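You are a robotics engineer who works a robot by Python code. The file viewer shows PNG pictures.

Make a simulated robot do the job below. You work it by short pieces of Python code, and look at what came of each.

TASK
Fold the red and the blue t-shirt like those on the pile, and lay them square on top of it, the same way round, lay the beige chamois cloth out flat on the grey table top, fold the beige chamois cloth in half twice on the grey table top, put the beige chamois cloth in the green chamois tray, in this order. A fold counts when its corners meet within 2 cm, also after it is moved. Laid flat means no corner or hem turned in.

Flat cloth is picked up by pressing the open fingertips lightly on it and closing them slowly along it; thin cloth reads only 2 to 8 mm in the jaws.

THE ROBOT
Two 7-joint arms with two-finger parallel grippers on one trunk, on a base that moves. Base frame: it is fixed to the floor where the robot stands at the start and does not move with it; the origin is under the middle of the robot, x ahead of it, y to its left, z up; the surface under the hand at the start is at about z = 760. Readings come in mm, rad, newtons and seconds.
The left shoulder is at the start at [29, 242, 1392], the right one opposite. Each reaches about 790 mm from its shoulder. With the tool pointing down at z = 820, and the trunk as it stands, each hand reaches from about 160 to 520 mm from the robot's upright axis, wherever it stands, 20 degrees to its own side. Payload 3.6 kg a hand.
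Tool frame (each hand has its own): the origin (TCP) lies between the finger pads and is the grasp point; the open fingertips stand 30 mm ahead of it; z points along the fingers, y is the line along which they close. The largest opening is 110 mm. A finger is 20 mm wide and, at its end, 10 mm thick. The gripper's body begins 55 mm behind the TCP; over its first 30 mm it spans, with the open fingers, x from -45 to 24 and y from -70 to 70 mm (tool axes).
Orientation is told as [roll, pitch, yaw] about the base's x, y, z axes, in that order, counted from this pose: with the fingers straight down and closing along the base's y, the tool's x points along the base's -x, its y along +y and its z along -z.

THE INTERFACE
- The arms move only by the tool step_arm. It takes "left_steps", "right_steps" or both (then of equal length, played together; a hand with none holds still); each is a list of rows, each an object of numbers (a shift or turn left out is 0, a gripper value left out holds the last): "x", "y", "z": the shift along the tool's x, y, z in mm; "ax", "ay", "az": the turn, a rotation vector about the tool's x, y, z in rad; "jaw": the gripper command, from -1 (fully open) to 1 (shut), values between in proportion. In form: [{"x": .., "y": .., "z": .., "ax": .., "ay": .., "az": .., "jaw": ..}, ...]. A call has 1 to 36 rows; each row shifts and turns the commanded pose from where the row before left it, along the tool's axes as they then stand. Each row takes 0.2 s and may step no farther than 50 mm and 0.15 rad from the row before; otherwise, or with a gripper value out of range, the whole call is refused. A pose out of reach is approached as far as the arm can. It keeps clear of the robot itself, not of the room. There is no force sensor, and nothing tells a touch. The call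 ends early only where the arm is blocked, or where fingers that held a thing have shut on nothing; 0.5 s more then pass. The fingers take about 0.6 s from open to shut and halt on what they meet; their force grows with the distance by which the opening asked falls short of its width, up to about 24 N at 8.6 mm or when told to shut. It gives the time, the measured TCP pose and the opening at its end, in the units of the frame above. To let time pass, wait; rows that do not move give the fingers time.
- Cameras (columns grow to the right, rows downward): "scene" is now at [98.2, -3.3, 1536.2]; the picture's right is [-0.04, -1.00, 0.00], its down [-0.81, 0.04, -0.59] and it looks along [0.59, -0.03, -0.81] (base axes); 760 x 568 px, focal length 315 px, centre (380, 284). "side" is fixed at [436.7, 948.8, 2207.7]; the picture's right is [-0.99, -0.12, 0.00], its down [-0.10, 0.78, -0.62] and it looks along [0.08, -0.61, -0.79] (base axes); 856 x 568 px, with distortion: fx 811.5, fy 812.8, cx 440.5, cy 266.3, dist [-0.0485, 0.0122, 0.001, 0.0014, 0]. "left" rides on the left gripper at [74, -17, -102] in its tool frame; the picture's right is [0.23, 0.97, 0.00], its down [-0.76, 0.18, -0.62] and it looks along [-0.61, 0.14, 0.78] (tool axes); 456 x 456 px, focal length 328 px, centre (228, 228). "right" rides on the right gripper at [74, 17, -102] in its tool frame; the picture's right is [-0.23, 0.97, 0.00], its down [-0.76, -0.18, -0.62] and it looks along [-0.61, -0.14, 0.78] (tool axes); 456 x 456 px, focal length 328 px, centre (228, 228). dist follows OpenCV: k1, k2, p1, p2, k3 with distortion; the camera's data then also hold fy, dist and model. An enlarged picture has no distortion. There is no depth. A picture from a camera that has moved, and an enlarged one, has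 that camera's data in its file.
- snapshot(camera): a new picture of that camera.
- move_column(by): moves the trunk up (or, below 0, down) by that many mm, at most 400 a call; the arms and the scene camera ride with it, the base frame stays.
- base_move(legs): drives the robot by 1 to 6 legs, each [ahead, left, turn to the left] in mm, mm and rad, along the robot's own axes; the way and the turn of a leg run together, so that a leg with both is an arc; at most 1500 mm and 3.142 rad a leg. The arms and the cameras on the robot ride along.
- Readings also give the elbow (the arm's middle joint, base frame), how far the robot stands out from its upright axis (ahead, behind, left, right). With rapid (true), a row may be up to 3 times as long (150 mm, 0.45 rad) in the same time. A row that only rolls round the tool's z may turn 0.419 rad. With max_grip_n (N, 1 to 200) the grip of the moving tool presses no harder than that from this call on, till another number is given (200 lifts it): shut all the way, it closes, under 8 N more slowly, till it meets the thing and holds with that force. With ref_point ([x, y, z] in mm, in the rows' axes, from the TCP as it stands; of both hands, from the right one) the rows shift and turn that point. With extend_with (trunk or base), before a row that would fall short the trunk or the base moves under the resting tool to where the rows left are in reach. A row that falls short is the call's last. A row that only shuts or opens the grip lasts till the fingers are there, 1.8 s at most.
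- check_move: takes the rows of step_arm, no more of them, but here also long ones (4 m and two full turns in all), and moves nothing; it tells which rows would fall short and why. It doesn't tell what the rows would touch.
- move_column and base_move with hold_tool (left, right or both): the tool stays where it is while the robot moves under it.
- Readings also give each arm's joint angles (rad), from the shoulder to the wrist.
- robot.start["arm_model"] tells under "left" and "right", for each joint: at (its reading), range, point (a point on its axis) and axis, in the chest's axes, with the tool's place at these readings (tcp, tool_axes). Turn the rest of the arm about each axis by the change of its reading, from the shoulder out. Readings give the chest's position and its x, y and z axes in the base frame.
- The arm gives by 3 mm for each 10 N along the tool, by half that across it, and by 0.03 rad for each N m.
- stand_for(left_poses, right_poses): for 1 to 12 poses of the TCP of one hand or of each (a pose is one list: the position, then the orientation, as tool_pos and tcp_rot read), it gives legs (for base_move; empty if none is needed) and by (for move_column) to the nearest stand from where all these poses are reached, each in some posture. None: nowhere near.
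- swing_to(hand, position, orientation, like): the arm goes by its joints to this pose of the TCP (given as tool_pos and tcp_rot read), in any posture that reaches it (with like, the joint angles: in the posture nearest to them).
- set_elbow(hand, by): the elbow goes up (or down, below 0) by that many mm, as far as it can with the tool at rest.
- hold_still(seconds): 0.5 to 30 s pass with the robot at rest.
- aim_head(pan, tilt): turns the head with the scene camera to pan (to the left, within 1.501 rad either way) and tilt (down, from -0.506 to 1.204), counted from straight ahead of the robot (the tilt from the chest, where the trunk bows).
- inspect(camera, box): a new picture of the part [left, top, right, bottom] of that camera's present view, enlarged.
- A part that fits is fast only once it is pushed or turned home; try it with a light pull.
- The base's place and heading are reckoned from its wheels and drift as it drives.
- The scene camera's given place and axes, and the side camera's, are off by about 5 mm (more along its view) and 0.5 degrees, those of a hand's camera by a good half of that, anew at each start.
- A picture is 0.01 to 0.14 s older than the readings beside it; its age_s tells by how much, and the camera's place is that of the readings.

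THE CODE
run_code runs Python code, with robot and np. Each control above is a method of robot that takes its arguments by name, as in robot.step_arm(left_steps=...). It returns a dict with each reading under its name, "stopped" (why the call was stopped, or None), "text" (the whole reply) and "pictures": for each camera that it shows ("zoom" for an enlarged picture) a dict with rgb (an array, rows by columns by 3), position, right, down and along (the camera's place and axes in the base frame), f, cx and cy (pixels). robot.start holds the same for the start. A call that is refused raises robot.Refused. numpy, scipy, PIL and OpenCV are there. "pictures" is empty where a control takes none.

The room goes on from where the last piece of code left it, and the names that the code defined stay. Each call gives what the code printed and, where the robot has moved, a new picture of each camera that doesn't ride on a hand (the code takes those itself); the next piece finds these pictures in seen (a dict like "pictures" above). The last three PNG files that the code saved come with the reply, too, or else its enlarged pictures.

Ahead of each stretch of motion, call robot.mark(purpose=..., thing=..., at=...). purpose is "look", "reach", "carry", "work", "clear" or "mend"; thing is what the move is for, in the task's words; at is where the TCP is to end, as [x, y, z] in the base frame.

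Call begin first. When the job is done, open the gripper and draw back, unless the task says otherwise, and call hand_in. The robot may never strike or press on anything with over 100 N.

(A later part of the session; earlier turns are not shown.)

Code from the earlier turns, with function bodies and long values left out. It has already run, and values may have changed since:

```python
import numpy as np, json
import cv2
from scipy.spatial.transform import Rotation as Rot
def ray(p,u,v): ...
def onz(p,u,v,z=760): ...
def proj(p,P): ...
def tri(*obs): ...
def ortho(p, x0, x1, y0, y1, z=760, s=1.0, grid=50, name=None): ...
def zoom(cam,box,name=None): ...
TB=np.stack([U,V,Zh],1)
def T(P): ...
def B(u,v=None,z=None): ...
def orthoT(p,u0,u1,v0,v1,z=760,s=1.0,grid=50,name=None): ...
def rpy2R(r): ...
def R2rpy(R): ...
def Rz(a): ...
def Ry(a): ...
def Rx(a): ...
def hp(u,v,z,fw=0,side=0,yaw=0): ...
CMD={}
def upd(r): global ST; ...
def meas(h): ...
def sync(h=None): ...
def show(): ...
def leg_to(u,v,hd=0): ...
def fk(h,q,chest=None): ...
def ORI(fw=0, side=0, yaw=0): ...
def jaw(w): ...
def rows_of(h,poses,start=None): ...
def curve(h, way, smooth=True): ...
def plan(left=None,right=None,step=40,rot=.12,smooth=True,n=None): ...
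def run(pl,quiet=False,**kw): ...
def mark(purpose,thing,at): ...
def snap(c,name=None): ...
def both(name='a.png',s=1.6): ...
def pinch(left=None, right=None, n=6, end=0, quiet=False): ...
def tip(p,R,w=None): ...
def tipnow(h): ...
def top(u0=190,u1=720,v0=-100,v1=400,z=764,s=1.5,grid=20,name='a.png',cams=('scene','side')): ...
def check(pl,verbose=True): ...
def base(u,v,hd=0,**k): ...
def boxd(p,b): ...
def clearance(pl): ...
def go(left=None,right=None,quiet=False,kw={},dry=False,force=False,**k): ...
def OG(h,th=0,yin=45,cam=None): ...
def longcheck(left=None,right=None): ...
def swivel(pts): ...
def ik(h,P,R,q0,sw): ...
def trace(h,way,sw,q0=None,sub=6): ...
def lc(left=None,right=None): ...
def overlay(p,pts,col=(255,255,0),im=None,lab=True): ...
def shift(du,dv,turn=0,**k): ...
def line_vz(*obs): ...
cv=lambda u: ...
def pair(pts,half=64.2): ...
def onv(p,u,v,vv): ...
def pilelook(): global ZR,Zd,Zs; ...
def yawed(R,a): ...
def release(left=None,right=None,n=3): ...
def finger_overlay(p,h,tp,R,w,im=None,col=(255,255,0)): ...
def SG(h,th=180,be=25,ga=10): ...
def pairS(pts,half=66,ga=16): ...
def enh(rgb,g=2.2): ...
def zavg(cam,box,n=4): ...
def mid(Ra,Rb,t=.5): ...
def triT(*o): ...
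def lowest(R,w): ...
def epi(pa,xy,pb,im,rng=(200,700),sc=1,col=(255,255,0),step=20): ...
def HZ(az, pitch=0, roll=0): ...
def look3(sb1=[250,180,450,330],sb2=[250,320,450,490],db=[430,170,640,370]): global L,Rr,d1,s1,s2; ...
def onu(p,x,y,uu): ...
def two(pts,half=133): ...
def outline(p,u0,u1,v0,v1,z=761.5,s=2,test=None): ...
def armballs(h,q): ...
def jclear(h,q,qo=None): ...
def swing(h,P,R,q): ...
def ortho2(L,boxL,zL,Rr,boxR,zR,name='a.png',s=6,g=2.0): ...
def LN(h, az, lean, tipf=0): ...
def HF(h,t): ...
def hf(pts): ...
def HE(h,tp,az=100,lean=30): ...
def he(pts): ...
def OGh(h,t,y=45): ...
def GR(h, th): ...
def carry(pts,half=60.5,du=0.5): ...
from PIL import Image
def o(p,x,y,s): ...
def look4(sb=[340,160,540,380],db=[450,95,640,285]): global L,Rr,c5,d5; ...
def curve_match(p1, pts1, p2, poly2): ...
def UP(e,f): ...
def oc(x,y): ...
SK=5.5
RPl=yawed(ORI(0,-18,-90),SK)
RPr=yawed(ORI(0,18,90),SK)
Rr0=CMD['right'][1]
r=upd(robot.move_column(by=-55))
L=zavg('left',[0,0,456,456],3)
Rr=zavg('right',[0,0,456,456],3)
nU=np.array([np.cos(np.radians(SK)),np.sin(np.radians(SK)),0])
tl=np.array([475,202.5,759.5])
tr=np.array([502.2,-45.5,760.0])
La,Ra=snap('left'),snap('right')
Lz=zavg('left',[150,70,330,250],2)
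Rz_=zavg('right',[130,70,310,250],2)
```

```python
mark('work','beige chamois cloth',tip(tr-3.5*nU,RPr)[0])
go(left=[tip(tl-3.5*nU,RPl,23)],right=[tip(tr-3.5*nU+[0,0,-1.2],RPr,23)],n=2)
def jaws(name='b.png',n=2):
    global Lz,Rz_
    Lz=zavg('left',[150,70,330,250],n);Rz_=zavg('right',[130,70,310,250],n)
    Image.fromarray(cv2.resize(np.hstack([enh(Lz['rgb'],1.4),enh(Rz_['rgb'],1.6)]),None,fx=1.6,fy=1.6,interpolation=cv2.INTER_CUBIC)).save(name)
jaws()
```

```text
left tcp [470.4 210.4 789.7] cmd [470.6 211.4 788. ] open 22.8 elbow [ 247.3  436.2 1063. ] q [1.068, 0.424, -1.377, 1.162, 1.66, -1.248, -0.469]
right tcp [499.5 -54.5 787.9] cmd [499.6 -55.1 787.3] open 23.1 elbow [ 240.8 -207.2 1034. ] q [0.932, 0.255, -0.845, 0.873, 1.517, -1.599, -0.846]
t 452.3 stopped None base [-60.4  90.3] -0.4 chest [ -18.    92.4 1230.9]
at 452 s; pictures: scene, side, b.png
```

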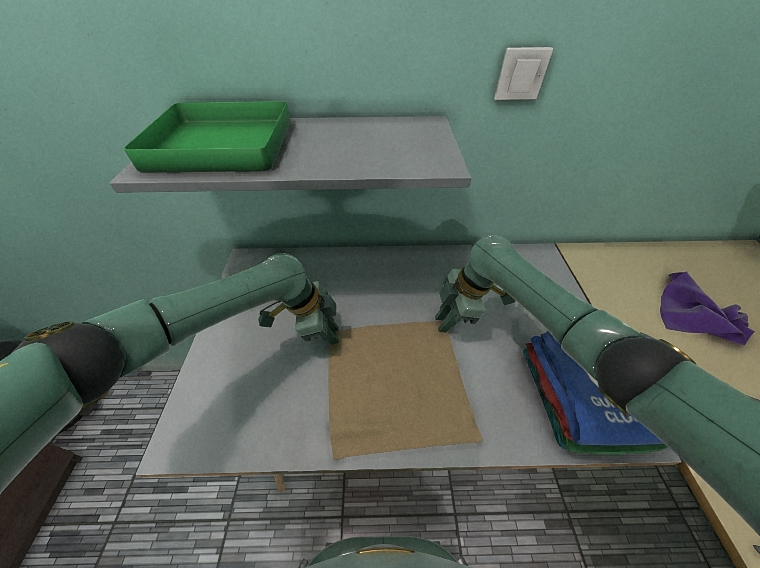

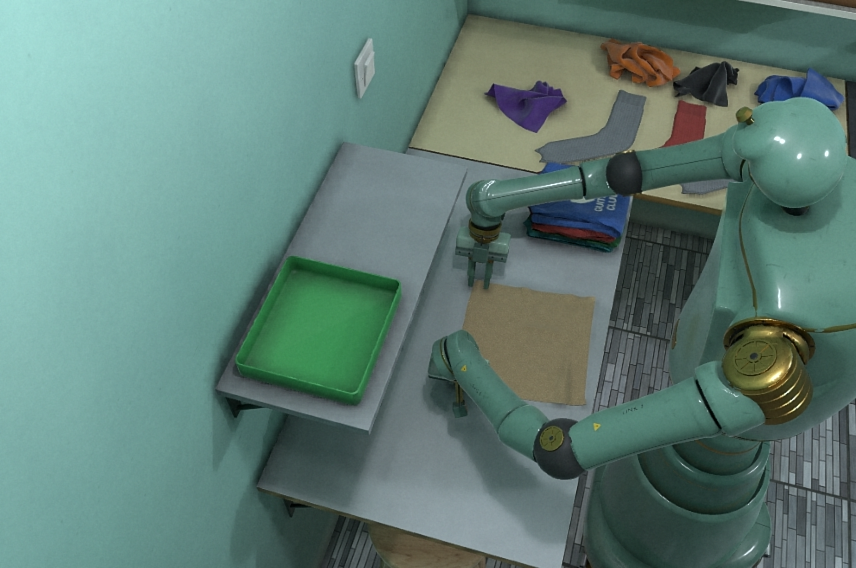

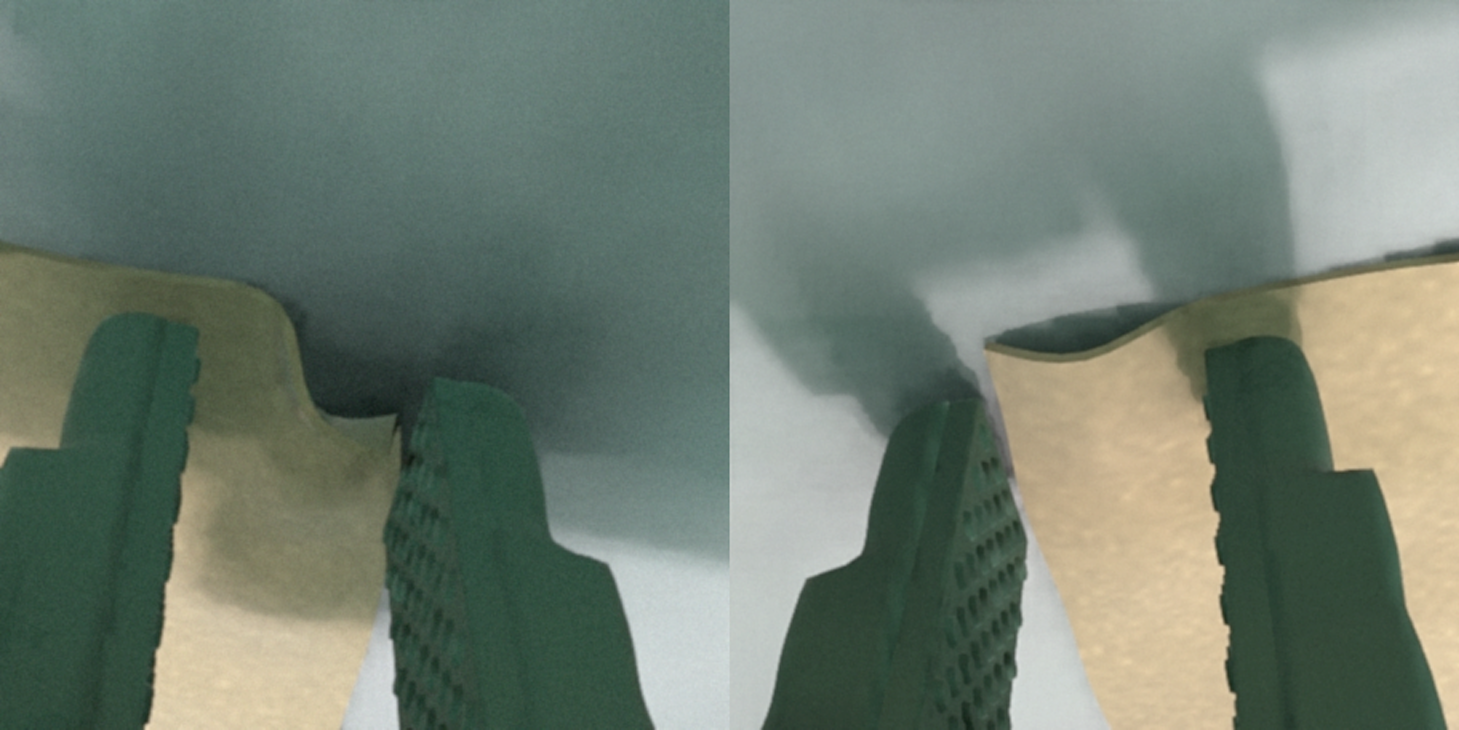

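```python
def rock(t0,R0_,w0,n_,phi,w,zt=760.0):
    # t0: tip centre at opening w0, n_: unit vector from the inner to the outer finger; tilt by phi about the inner fingertip
    piv=np.array(t0,float)-(w0/2+7)*n_;piv[2]=t0[2]+0.5
    ax=np.cross(n_,[0,0,1.]);Q=Rot.from_rotvec(np.radians(phi)*ax).as_matrix()
    rel=(w/2+7)*n_+np.array([0,0,t0[2]-piv[2]])
    return tip(piv+Q@rel,TB@Q@TB.T@R0_,w)
tl1=tl-3.5*nU;tr1=tr-3.5*nU+[0,0,-1.2]
seq=[(4,20),(10,19),(17,18.5),(24,18),(30,18)]
print([np.round(rock(tl1,RPl,23,nU,*s)[0],1) for s in seq], (rock(tl1,RPl,23,nU,30,18)[1].T@TB).round(2))
def rows(h,ws): return [(B(w[0]),w[1],w[2]) for w in ws]
seq=[(2,19),(8,19),(15,19),(22,19),(29,19)]
pl={'left':rows('left',[rock(tl1,RPl,23,nU,*s) for s in seq]),'right':rows('right',[rock(tr1,RPr,23,nU,*s) for s in seq])}
print(clearance(pl))
if check(pl): run(pl)
jaws()
d5=zavg('side',[455,262,515,305],3);Image.fromarray(enh(d5['rgb'],1.6)).save('c.png')
```

```text
[array([467.1, 211.1, 789.1]), array([463.5, 210.7, 790.5]), array([459.5, 210.3, 791.6]), array([455.4, 209.9, 792.1]), array([452.1, 209.6, 792.3])] [[ 0.06  0.96 -0.27]
 [ 0.86  0.08  0.5 ]
 [ 0.5  -0.26 -0.82]]
{'left': {'shelf': 84, 'table': 37, 'wall': 241}, 'right': {'shelf': 74, 'table': 36, 'wall': 210}}
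check(5 rows): every row is in reach
left tcp [453.2 208.8 794.6] cmd [453.1 209.7 792.5] open 18.2 elbow [ 201.3  484.8 1039. ] q [0.902, 0.59, -1.395, 1.606, 0.787, -0.993, -0.068]
right tcp [481.8 -56.5 793.3] cmd [482.  -56.8 791.8] open 17.8 elbow [ 158.6 -277.4  988.9] q [0.614, 0.49, -0.815, 1.461, 1.021, -1.087, -0.841]
t 453.7 stopped None base [-60.3  90.4] -0.4 chest [ -18.2   92.6 1231.1]
at 454 s; pictures: scene, side, b.png, c.png
```

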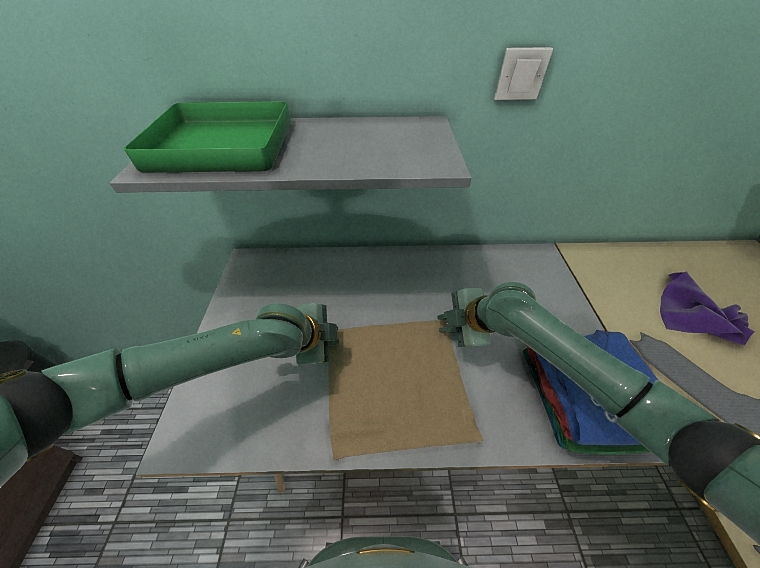

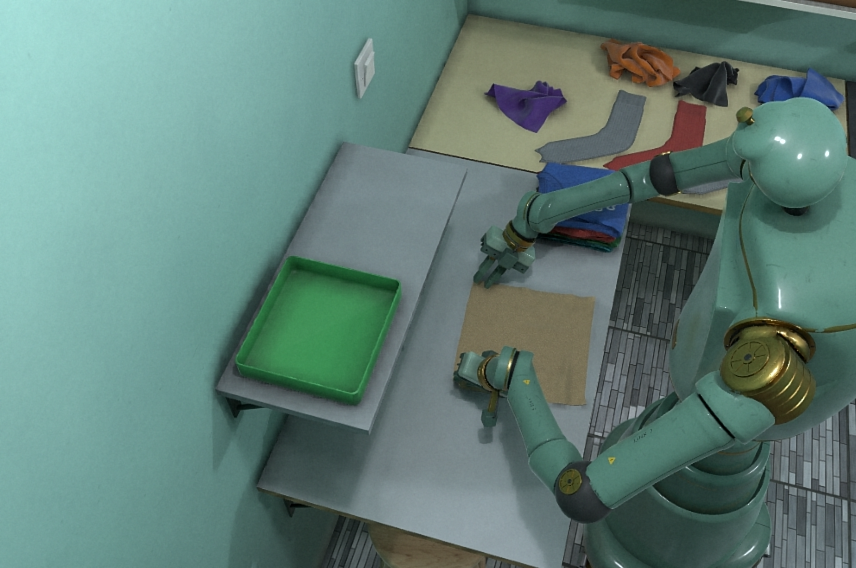

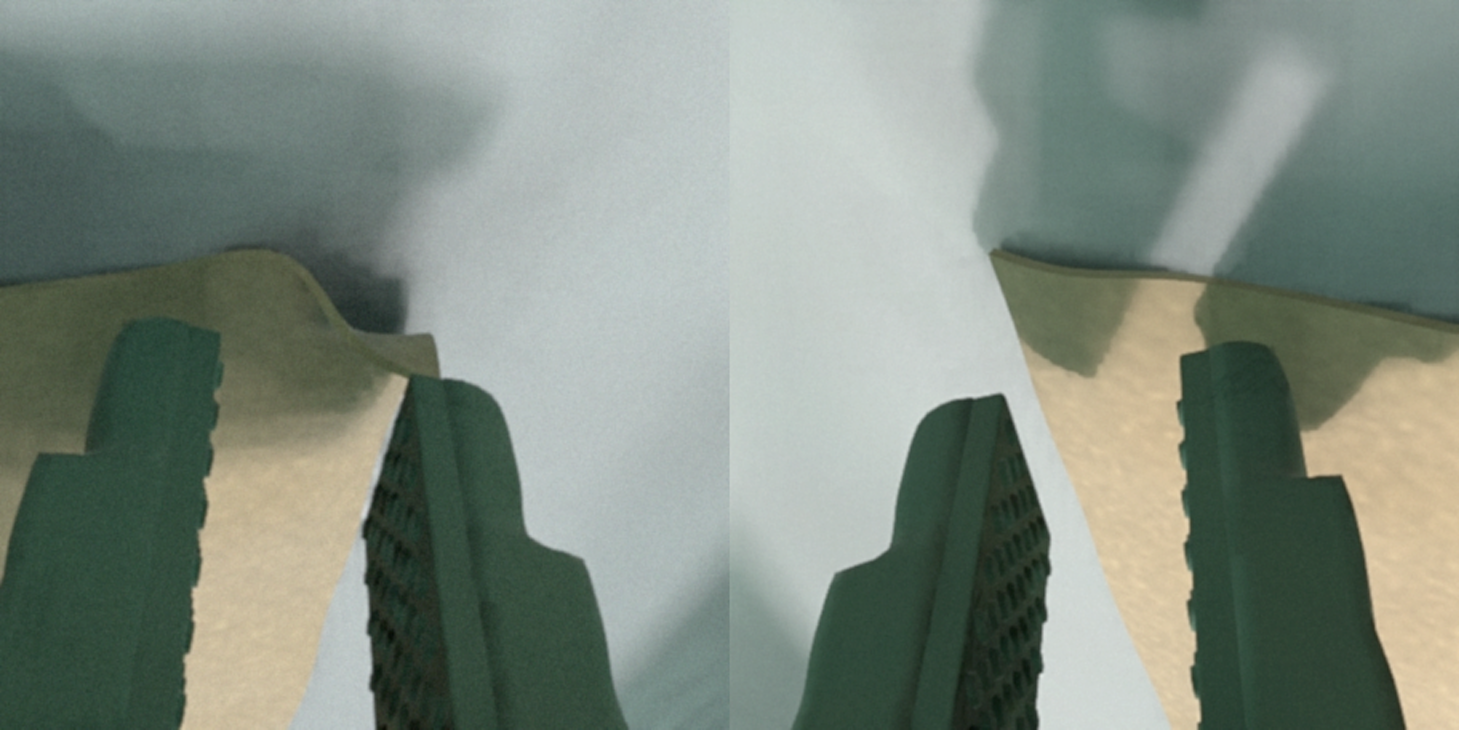

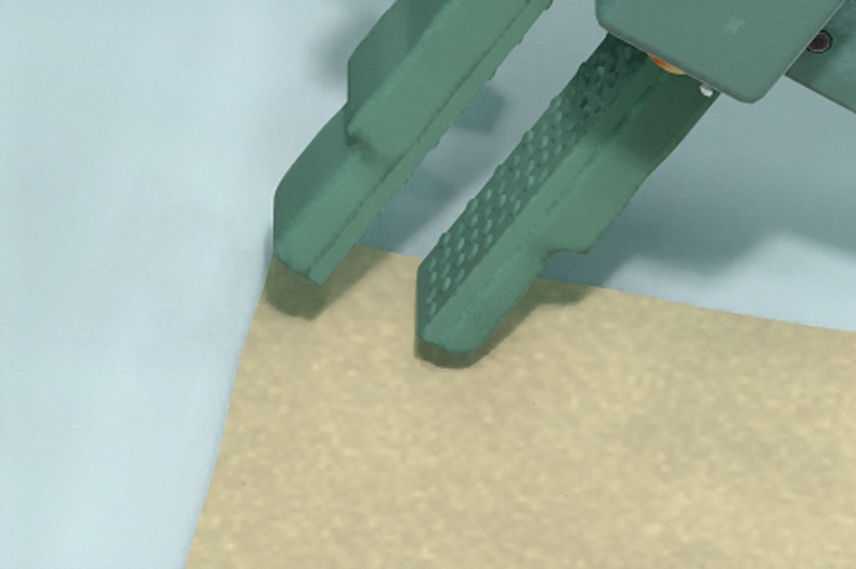

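```python
SK=6.5
RPl=yawed(ORI(0,-11,-90),SK);RPr=yawed(ORI(0,11,90),SK)
Rl0,Rr0=CMD['left'][1],CMD['right'][1];pl_,pr_=tipnow('left'),tipnow('right')
mark('reach','beige chamois cloth',tip((377,-45,760),RPr)[0])
go(left=[tip(pl_+[-3,0,16],Rl0,22),tip((410,185,800),mid(Rl0,RPl,.55),28),tip((356,171,790),RPl,32)],
   right=[tip(pr_+[-3,0,16],Rr0,22),tip((435,-47,800),mid(Rr0,RPr,.55),28),tip((379,-48,790),RPr,32)],step=[12,32,30])
e3=zavg('scene',[315,310,500,470],4)
orthoT(e3,190,530,-110,230,z=762,s=2.8,grid=20,name='a.png')
L=zavg('left',[0,0,456,456],2);Rr=zavg('right',[0,0,456,456],2)
Image.fromarray(cv2.resize(np.hstack([enh(L['rgb'],1.2),enh(Rr['rgb'],1.6)]),None,fx=1.6,fy=1.6,interpolation=cv2.INTER_CUBIC)).save('b.png')
e2=zavg('side',[435,265,625,425],3);Image.fromarray(cv2.resize(enh(e2['rgb'],1.6),None,fx=1.5,fy=1.5,interpolation=cv2.INTER_CUBIC)).save('c.png')
```

```text
left tcp [355.9 176.  818.8] cmd [355.4 176.7 819.4] open 32.2 elbow [ 230.   469.8 1060.8] q [1.038, 0.539, -1.473, 1.744, 1.459, -1.477, 0.178]
right tcp [379.9 -53.9 818.4] cmd [379.6 -53.7 819.4] open 31.8 elbow [ 177.  -292.6 1011. ] q [0.724, 0.553, -0.958, 1.676, 1.51, -1.803, -0.278]
t 455.4 stopped None base [-60.3  90.4] -0.4 chest [ -16.8   92.6 1230.3]
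at 455 s; pictures: scene, side, a.png, b.png, c.png
```

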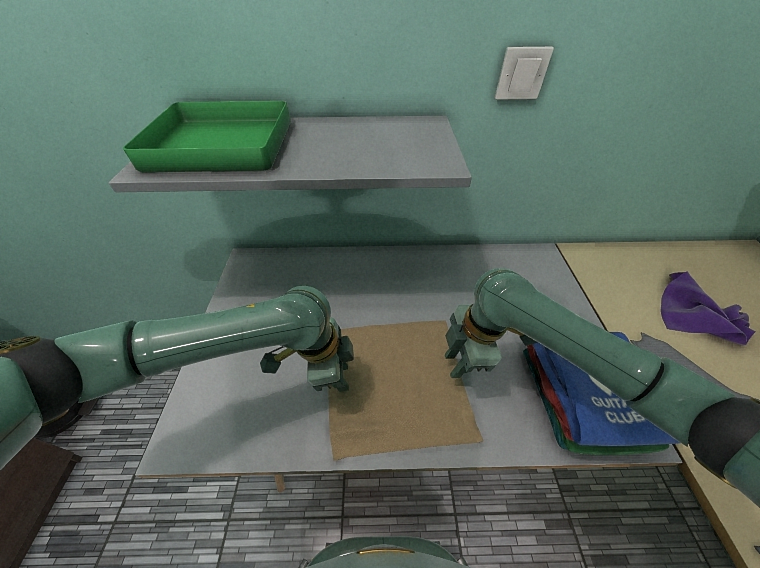

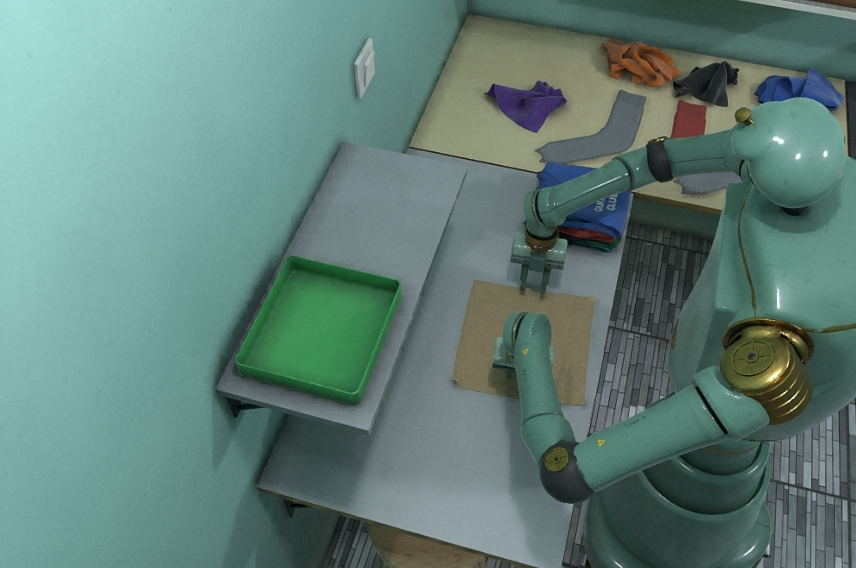

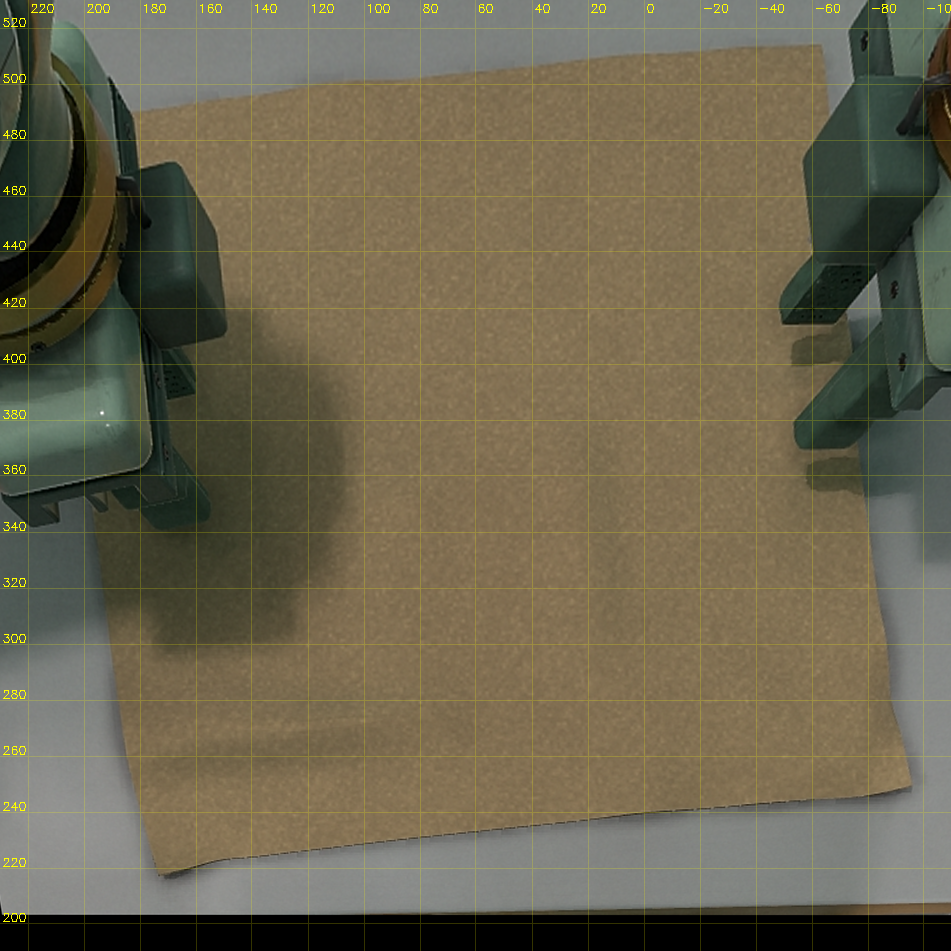

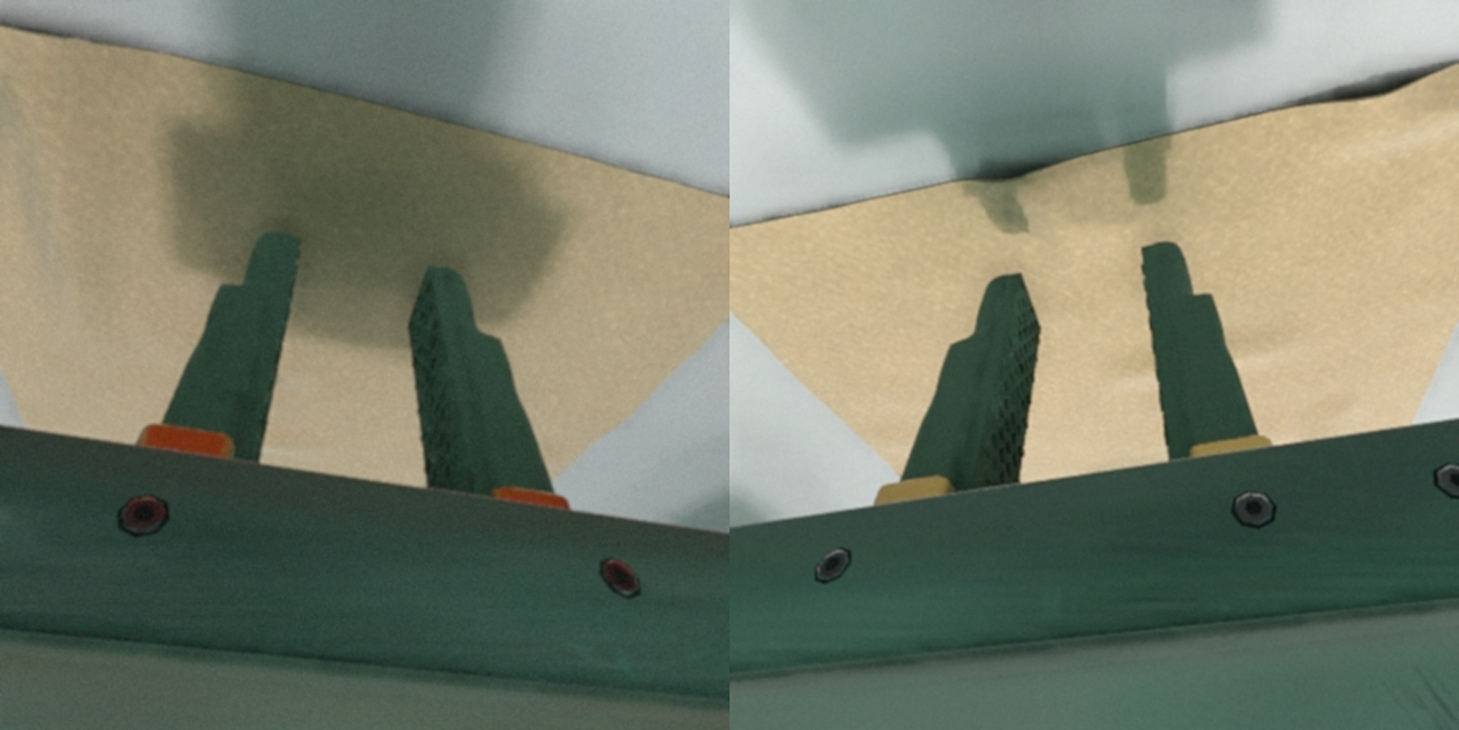

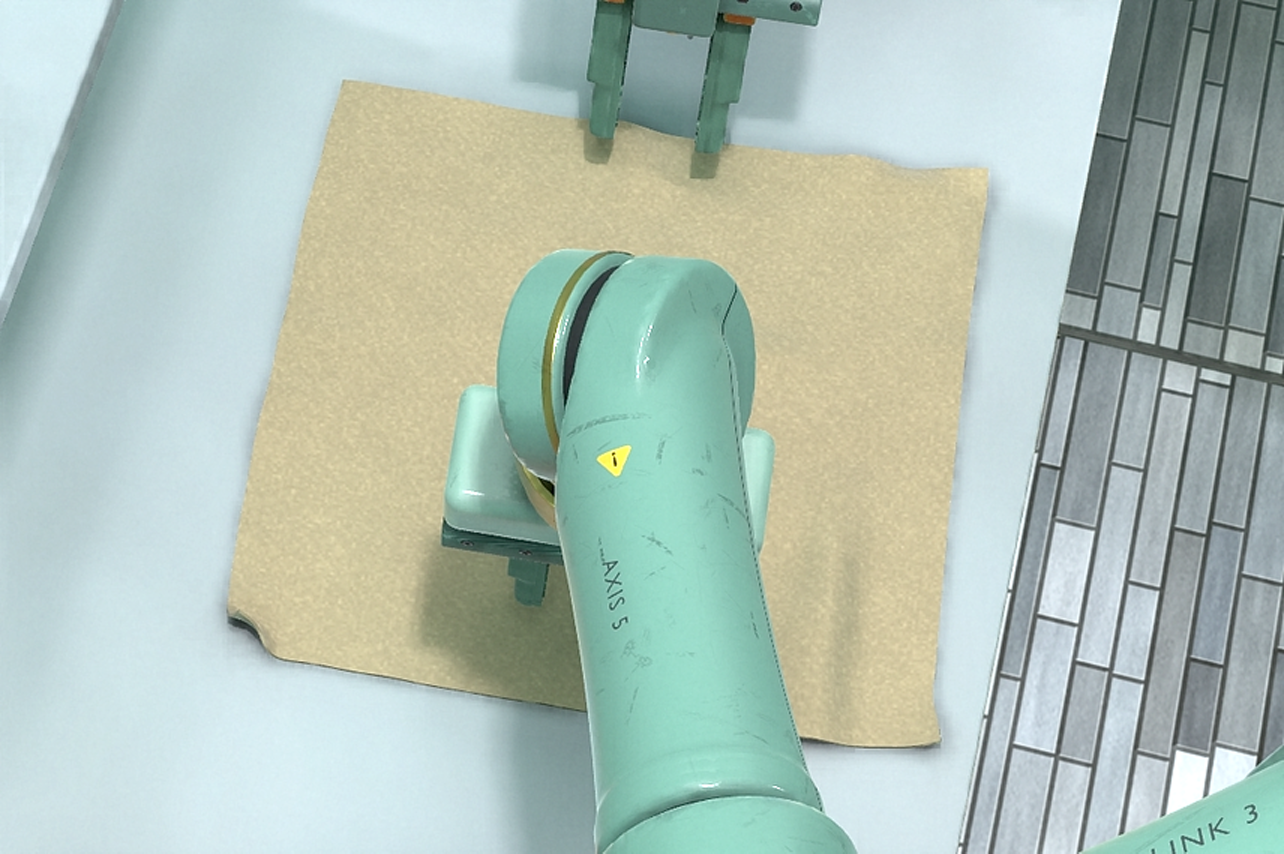

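```python
def beige(rgb):
    a=rgb.astype(np.float32);return (a[...,0]-a[...,2])/(a.sum(-1)+1)
def edge_u(p,v,u0,u1,z=761.5,th=None):
    us=np.linspace(u0,u1,int(abs(u1-u0)*4)+1);out=[]
    sc=beige(cv2.GaussianBlur(p['rgb'],(3,3),0))
    q=proj(p,[B(u,v,z) for u in us]);H,W=sc.shape
    if (q<0).any() or (q[:,0]>W-1).any() or (q[:,1]>H-1).any(): return None
    from scipy.ndimage import map_coordinates
    s=map_coordinates(sc,[q[:,1]-.5,q[:,0]-.5],order=1);a,b=s[:8].mean(),s[-8:].mean()
    if a-b<.05: return None
    i=np.argmax(s<(a+b)/2);return round(float(us[i]),1)
for v in (160,130,100,70,40,10,-20,-50):
    f=491+(180-v)*.095;n=220+(170-v)*.11
    print(v,'far',[edge_u(p,v,f-12,f+12) for p in (e3,L,Rr)],'near',[edge_u(p,v,n+12,n-12) for p in (e3,L,Rr)])
Image.fromarray(np.hstack([orthoT(q,200,540,-110,240,z=761.5,s=2,grid=20) for q in (L,Rr)])).save('a.png')
for h in('left','right'):
    P,R=meas(h);print(h,(R.T@TB).round(4),T(P+30*R[:,2]))
im=enh(e3['rgb'],1.6).copy()
for h in('left','right'):
    P,R=meas(h);im=finger_overlay(e3,h,T(P+30*R[:,2]),R,32,im)
Image.fromarray(cv2.resize(im,None,fx=1.8,fy=1.8,interpolation=cv2.INTER_CUBIC)).save('b.png')
```

```text
160 far [493.6, 496.6, None] near [220.3, None, None]
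130 far [497.8, 501.0, None] near [224.9, None, None]
100 far [501.6, 502.9, 501.4] near [228.4, None, None]
70 far [503.7, 505.2, 503.2] near [231.8, None, 233.8]
40 far [506.7, None, 506.4] near [235.1, None, None]
10 far [510.4, None, 510.4] near [238.3, 232.1, None]
-20 far [512.0, None, None] near [240.9, None, None]
-50 far [513.9, None, None] near [243.4, None, None]
left [[-0.1133  0.9745 -0.1938]
 [ 0.9933  0.1159  0.002 ]
 [ 0.0244 -0.1922 -0.981 ]] [356.6 170.3 789.4]
right [[ 0.1137 -0.9746 -0.1928]
 [-0.9933 -0.1159  0.    ]
 [-0.0223  0.1915 -0.9812]] [379.3 -48.1 789. ]
at 455 s; pictures: a.png, b.png
```

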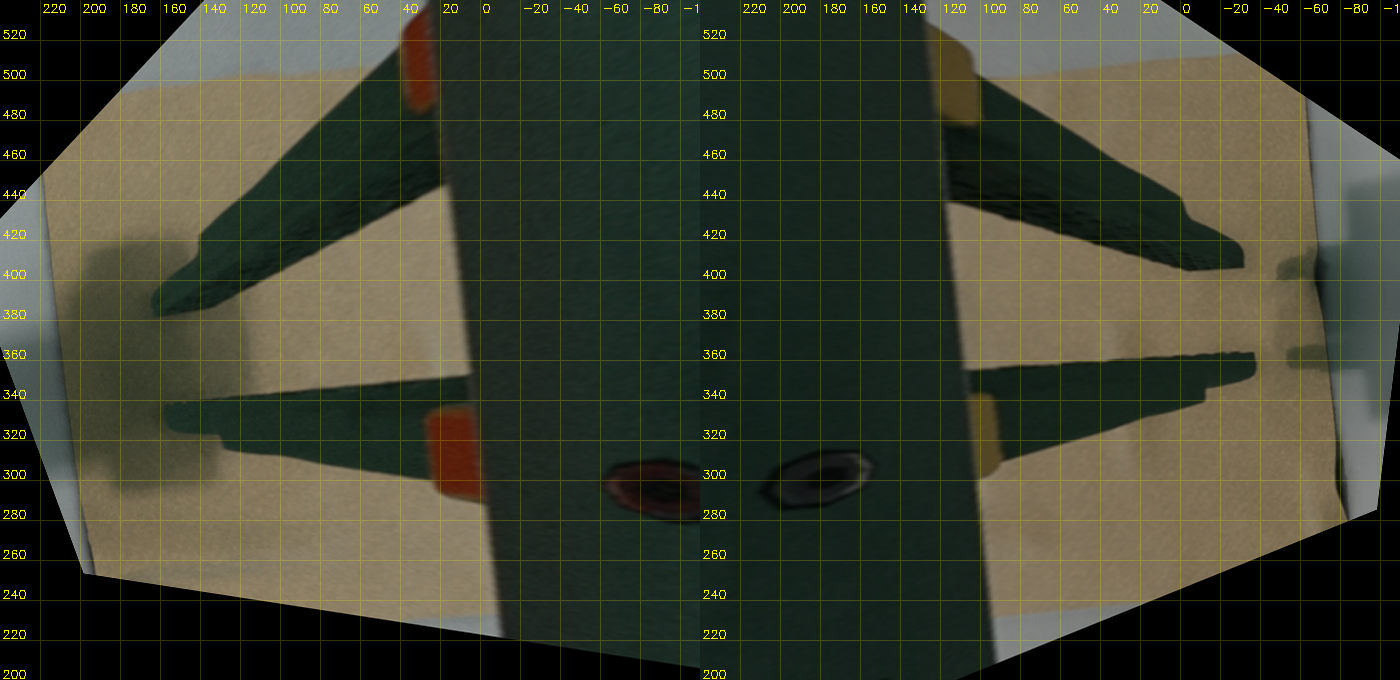

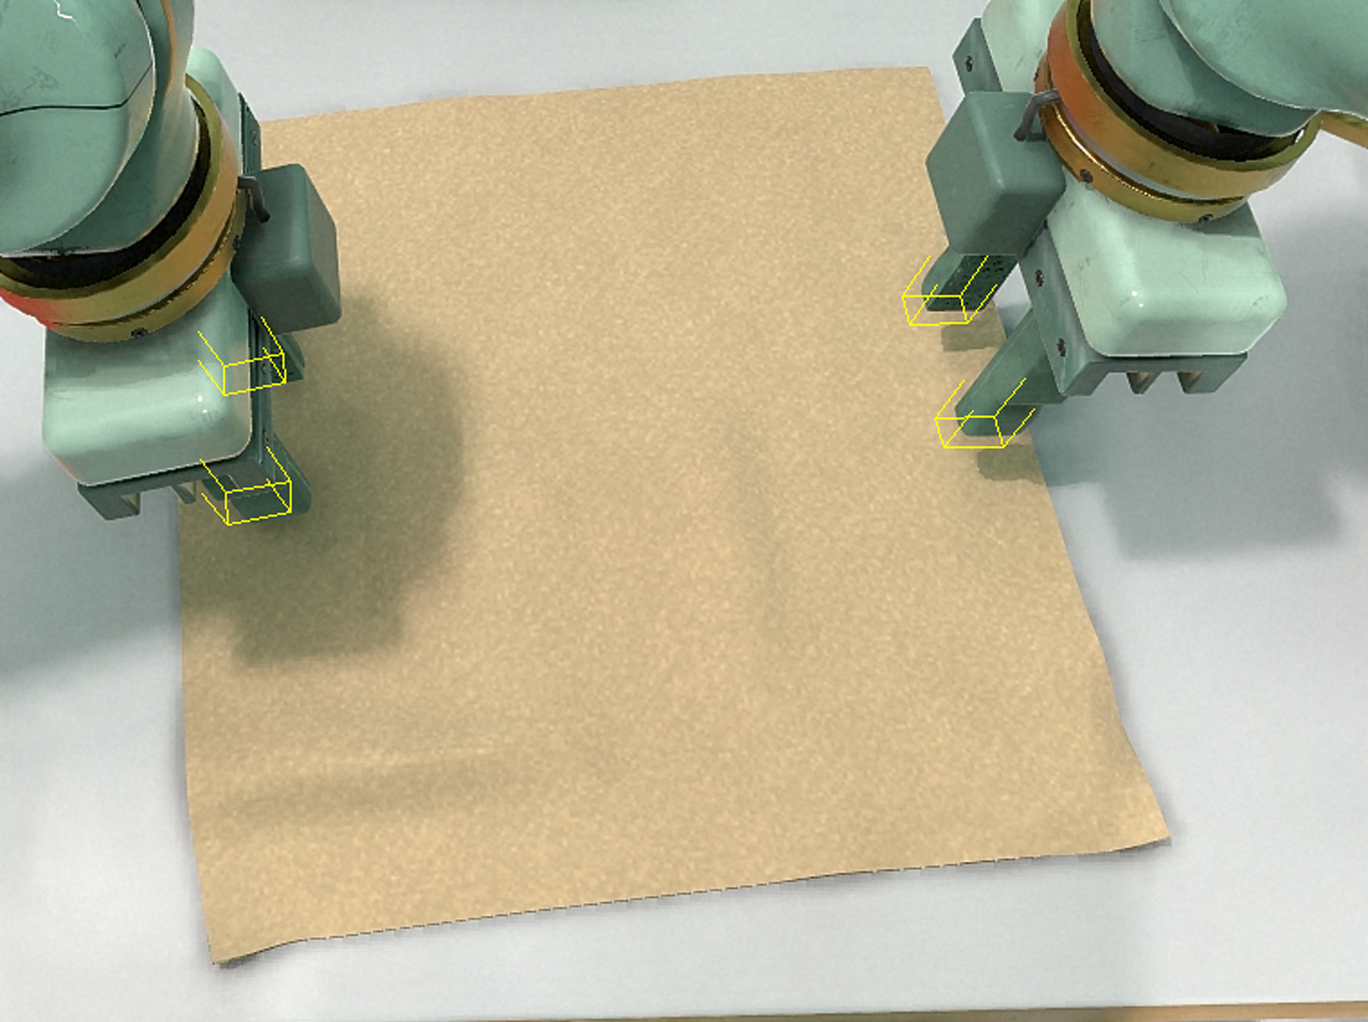

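```python
ml=np.array([352.3,182,0.]);mr=np.array([375.2,-47.5,0.])
mark('reach','beige chamois cloth',tip(mr+[0,0,759],RPr)[0])
go(left=[tip(ml+[0,0,767],RPl,32)],right=[tip(mr+[0,0,767],RPr,32)],n=3)
sl=zavg('scene',[315,360,375,405],4);sr=zavg('scene',[430,345,490,390],4)
Image.fromarray(np.hstack([orthoT(sl,310,400,145,215,z=765.5,s=9,grid=10),orthoT(sr,335,425,-90,-20,z=765.5,s=9,grid=10)])).save('a.png')
```

```text
left tcp [351.7 186.8 795.7] cmd [351.7 187.7 796.4] open 32.2 elbow [ 220.1  474.4 1052.1] q [0.991, 0.555, -1.477, 1.712, 1.408, -1.419, 0.122]
right tcp [377.1 -53.9 794.9] cmd [375.8 -53.2 796.4] open 31.8 elbow [ 170.3 -287.6 1002.9] q [0.689, 0.536, -0.963, 1.627, 1.45, -1.742, -0.339]
t 456.4 stopped None base [-60.3  90.4] -0.4 chest [ -16.8   92.5 1230.3]
at 456 s; pictures: scene, side, a.png
```

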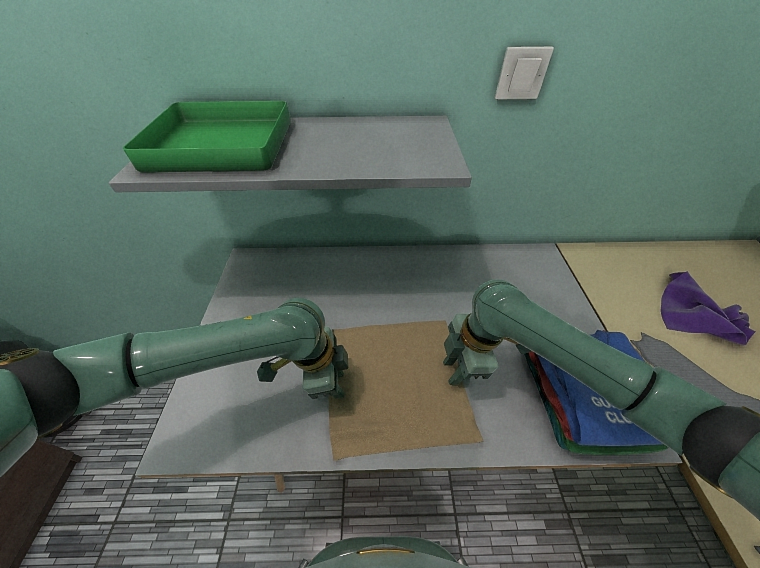

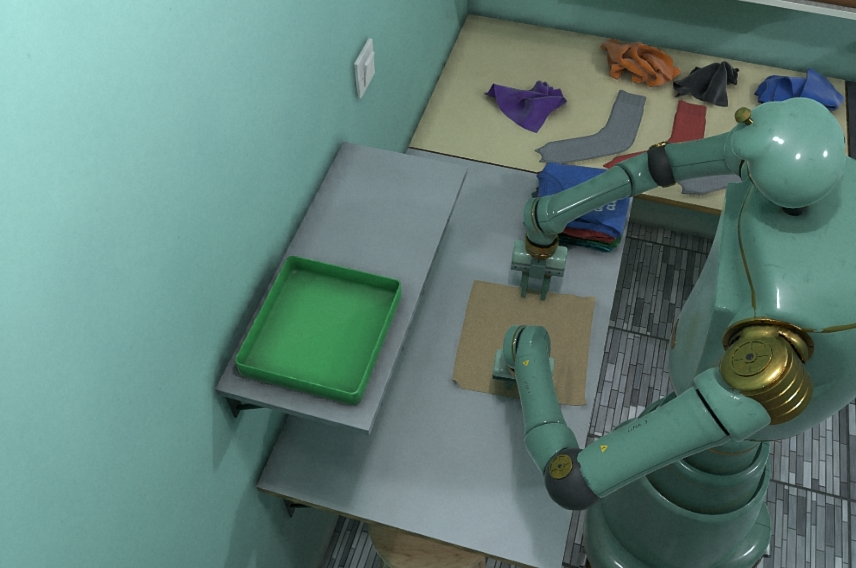

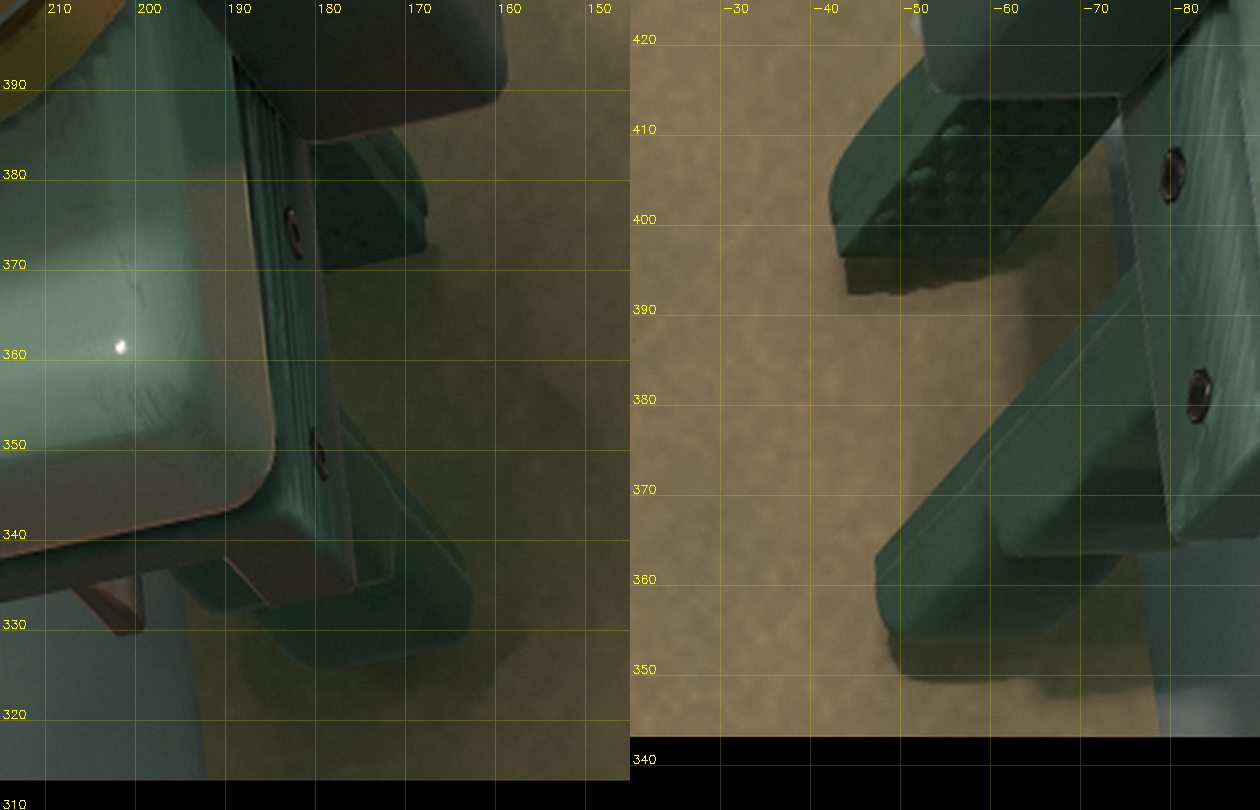

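```python
ml=np.array([353.4,182,0.]);mr=np.array([374.4,-47.5,0.])
go(left=[tip(ml+[0,0,758],RPl,32)],right=[tip(mr+[0,0,757.8],RPr,32)],n=3)
mark('work','beige chamois cloth',tip(mr+[0,0,758],RPr)[0])
pinch(left=True,right=True,n=7)
e4=zavg('scene',[315,310,500,470],3)
orthoT(e4,190,530,-110,230,z=762,s=2.8,grid=20,name='a.png')
jaws()
for v in (150,100,40,-20):
    f=491+(180-v)*.095;n=220+(170-v)*.11
    print(v,'far',edge_u(e3,v,f-12,f+12),edge_u(e4,v,f-35,f+6),'near',edge_u(e3,v,n+12,n-12),edge_u(e4,v,n+35,n-6))
```

```text
left tcp [353.1 187.  790.2] cmd [352.8 187.7 787.4] open 32.2 elbow [ 219.5  472.5 1050.1] q [0.983, 0.546, -1.477, 1.688, 1.401, -1.403, 0.101]
right tcp [375.7 -54.  788.8] cmd [375.  -53.2 787.2] open 31.5 elbow [ 168.  -286.  1001.1] q [0.679, 0.531, -0.963, 1.609, 1.431, -1.719, -0.36]
t 457.3 stopped None base [-60.3  90.4] -0.4 chest [ -17.6   92.6 1230.6]
left tcp [353.8 186.7 790. ] cmd [352.8 187.7 787.4] open 2.1 elbow [ 219.4  471.2 1048.9] q [0.984, 0.545, -1.477, 1.686, 1.4, -1.407, 0.105]
right tcp [375.7 -53.2 789. ] cmd [375.  -53.2 787.2] open 2.4 elbow [ 168.9 -285.7 1000. ] q [0.681, 0.529, -0.965, 1.613, 1.429, -1.723, -0.353]
t 460.7 stopped None base [-60.3  90.4] -0.4 chest [ -17.3   92.6 1230.4]
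150 far 495.4 482.9 near 222.9 235.4
100 far 501.6 489.6 near 228.4 238.7
40 far 506.7 494.6 near 235.1 243.3
-20 far 512.0 500.0 near 240.9 249.2
at 461 s; pictures: scene, side, a.png, b.png
```

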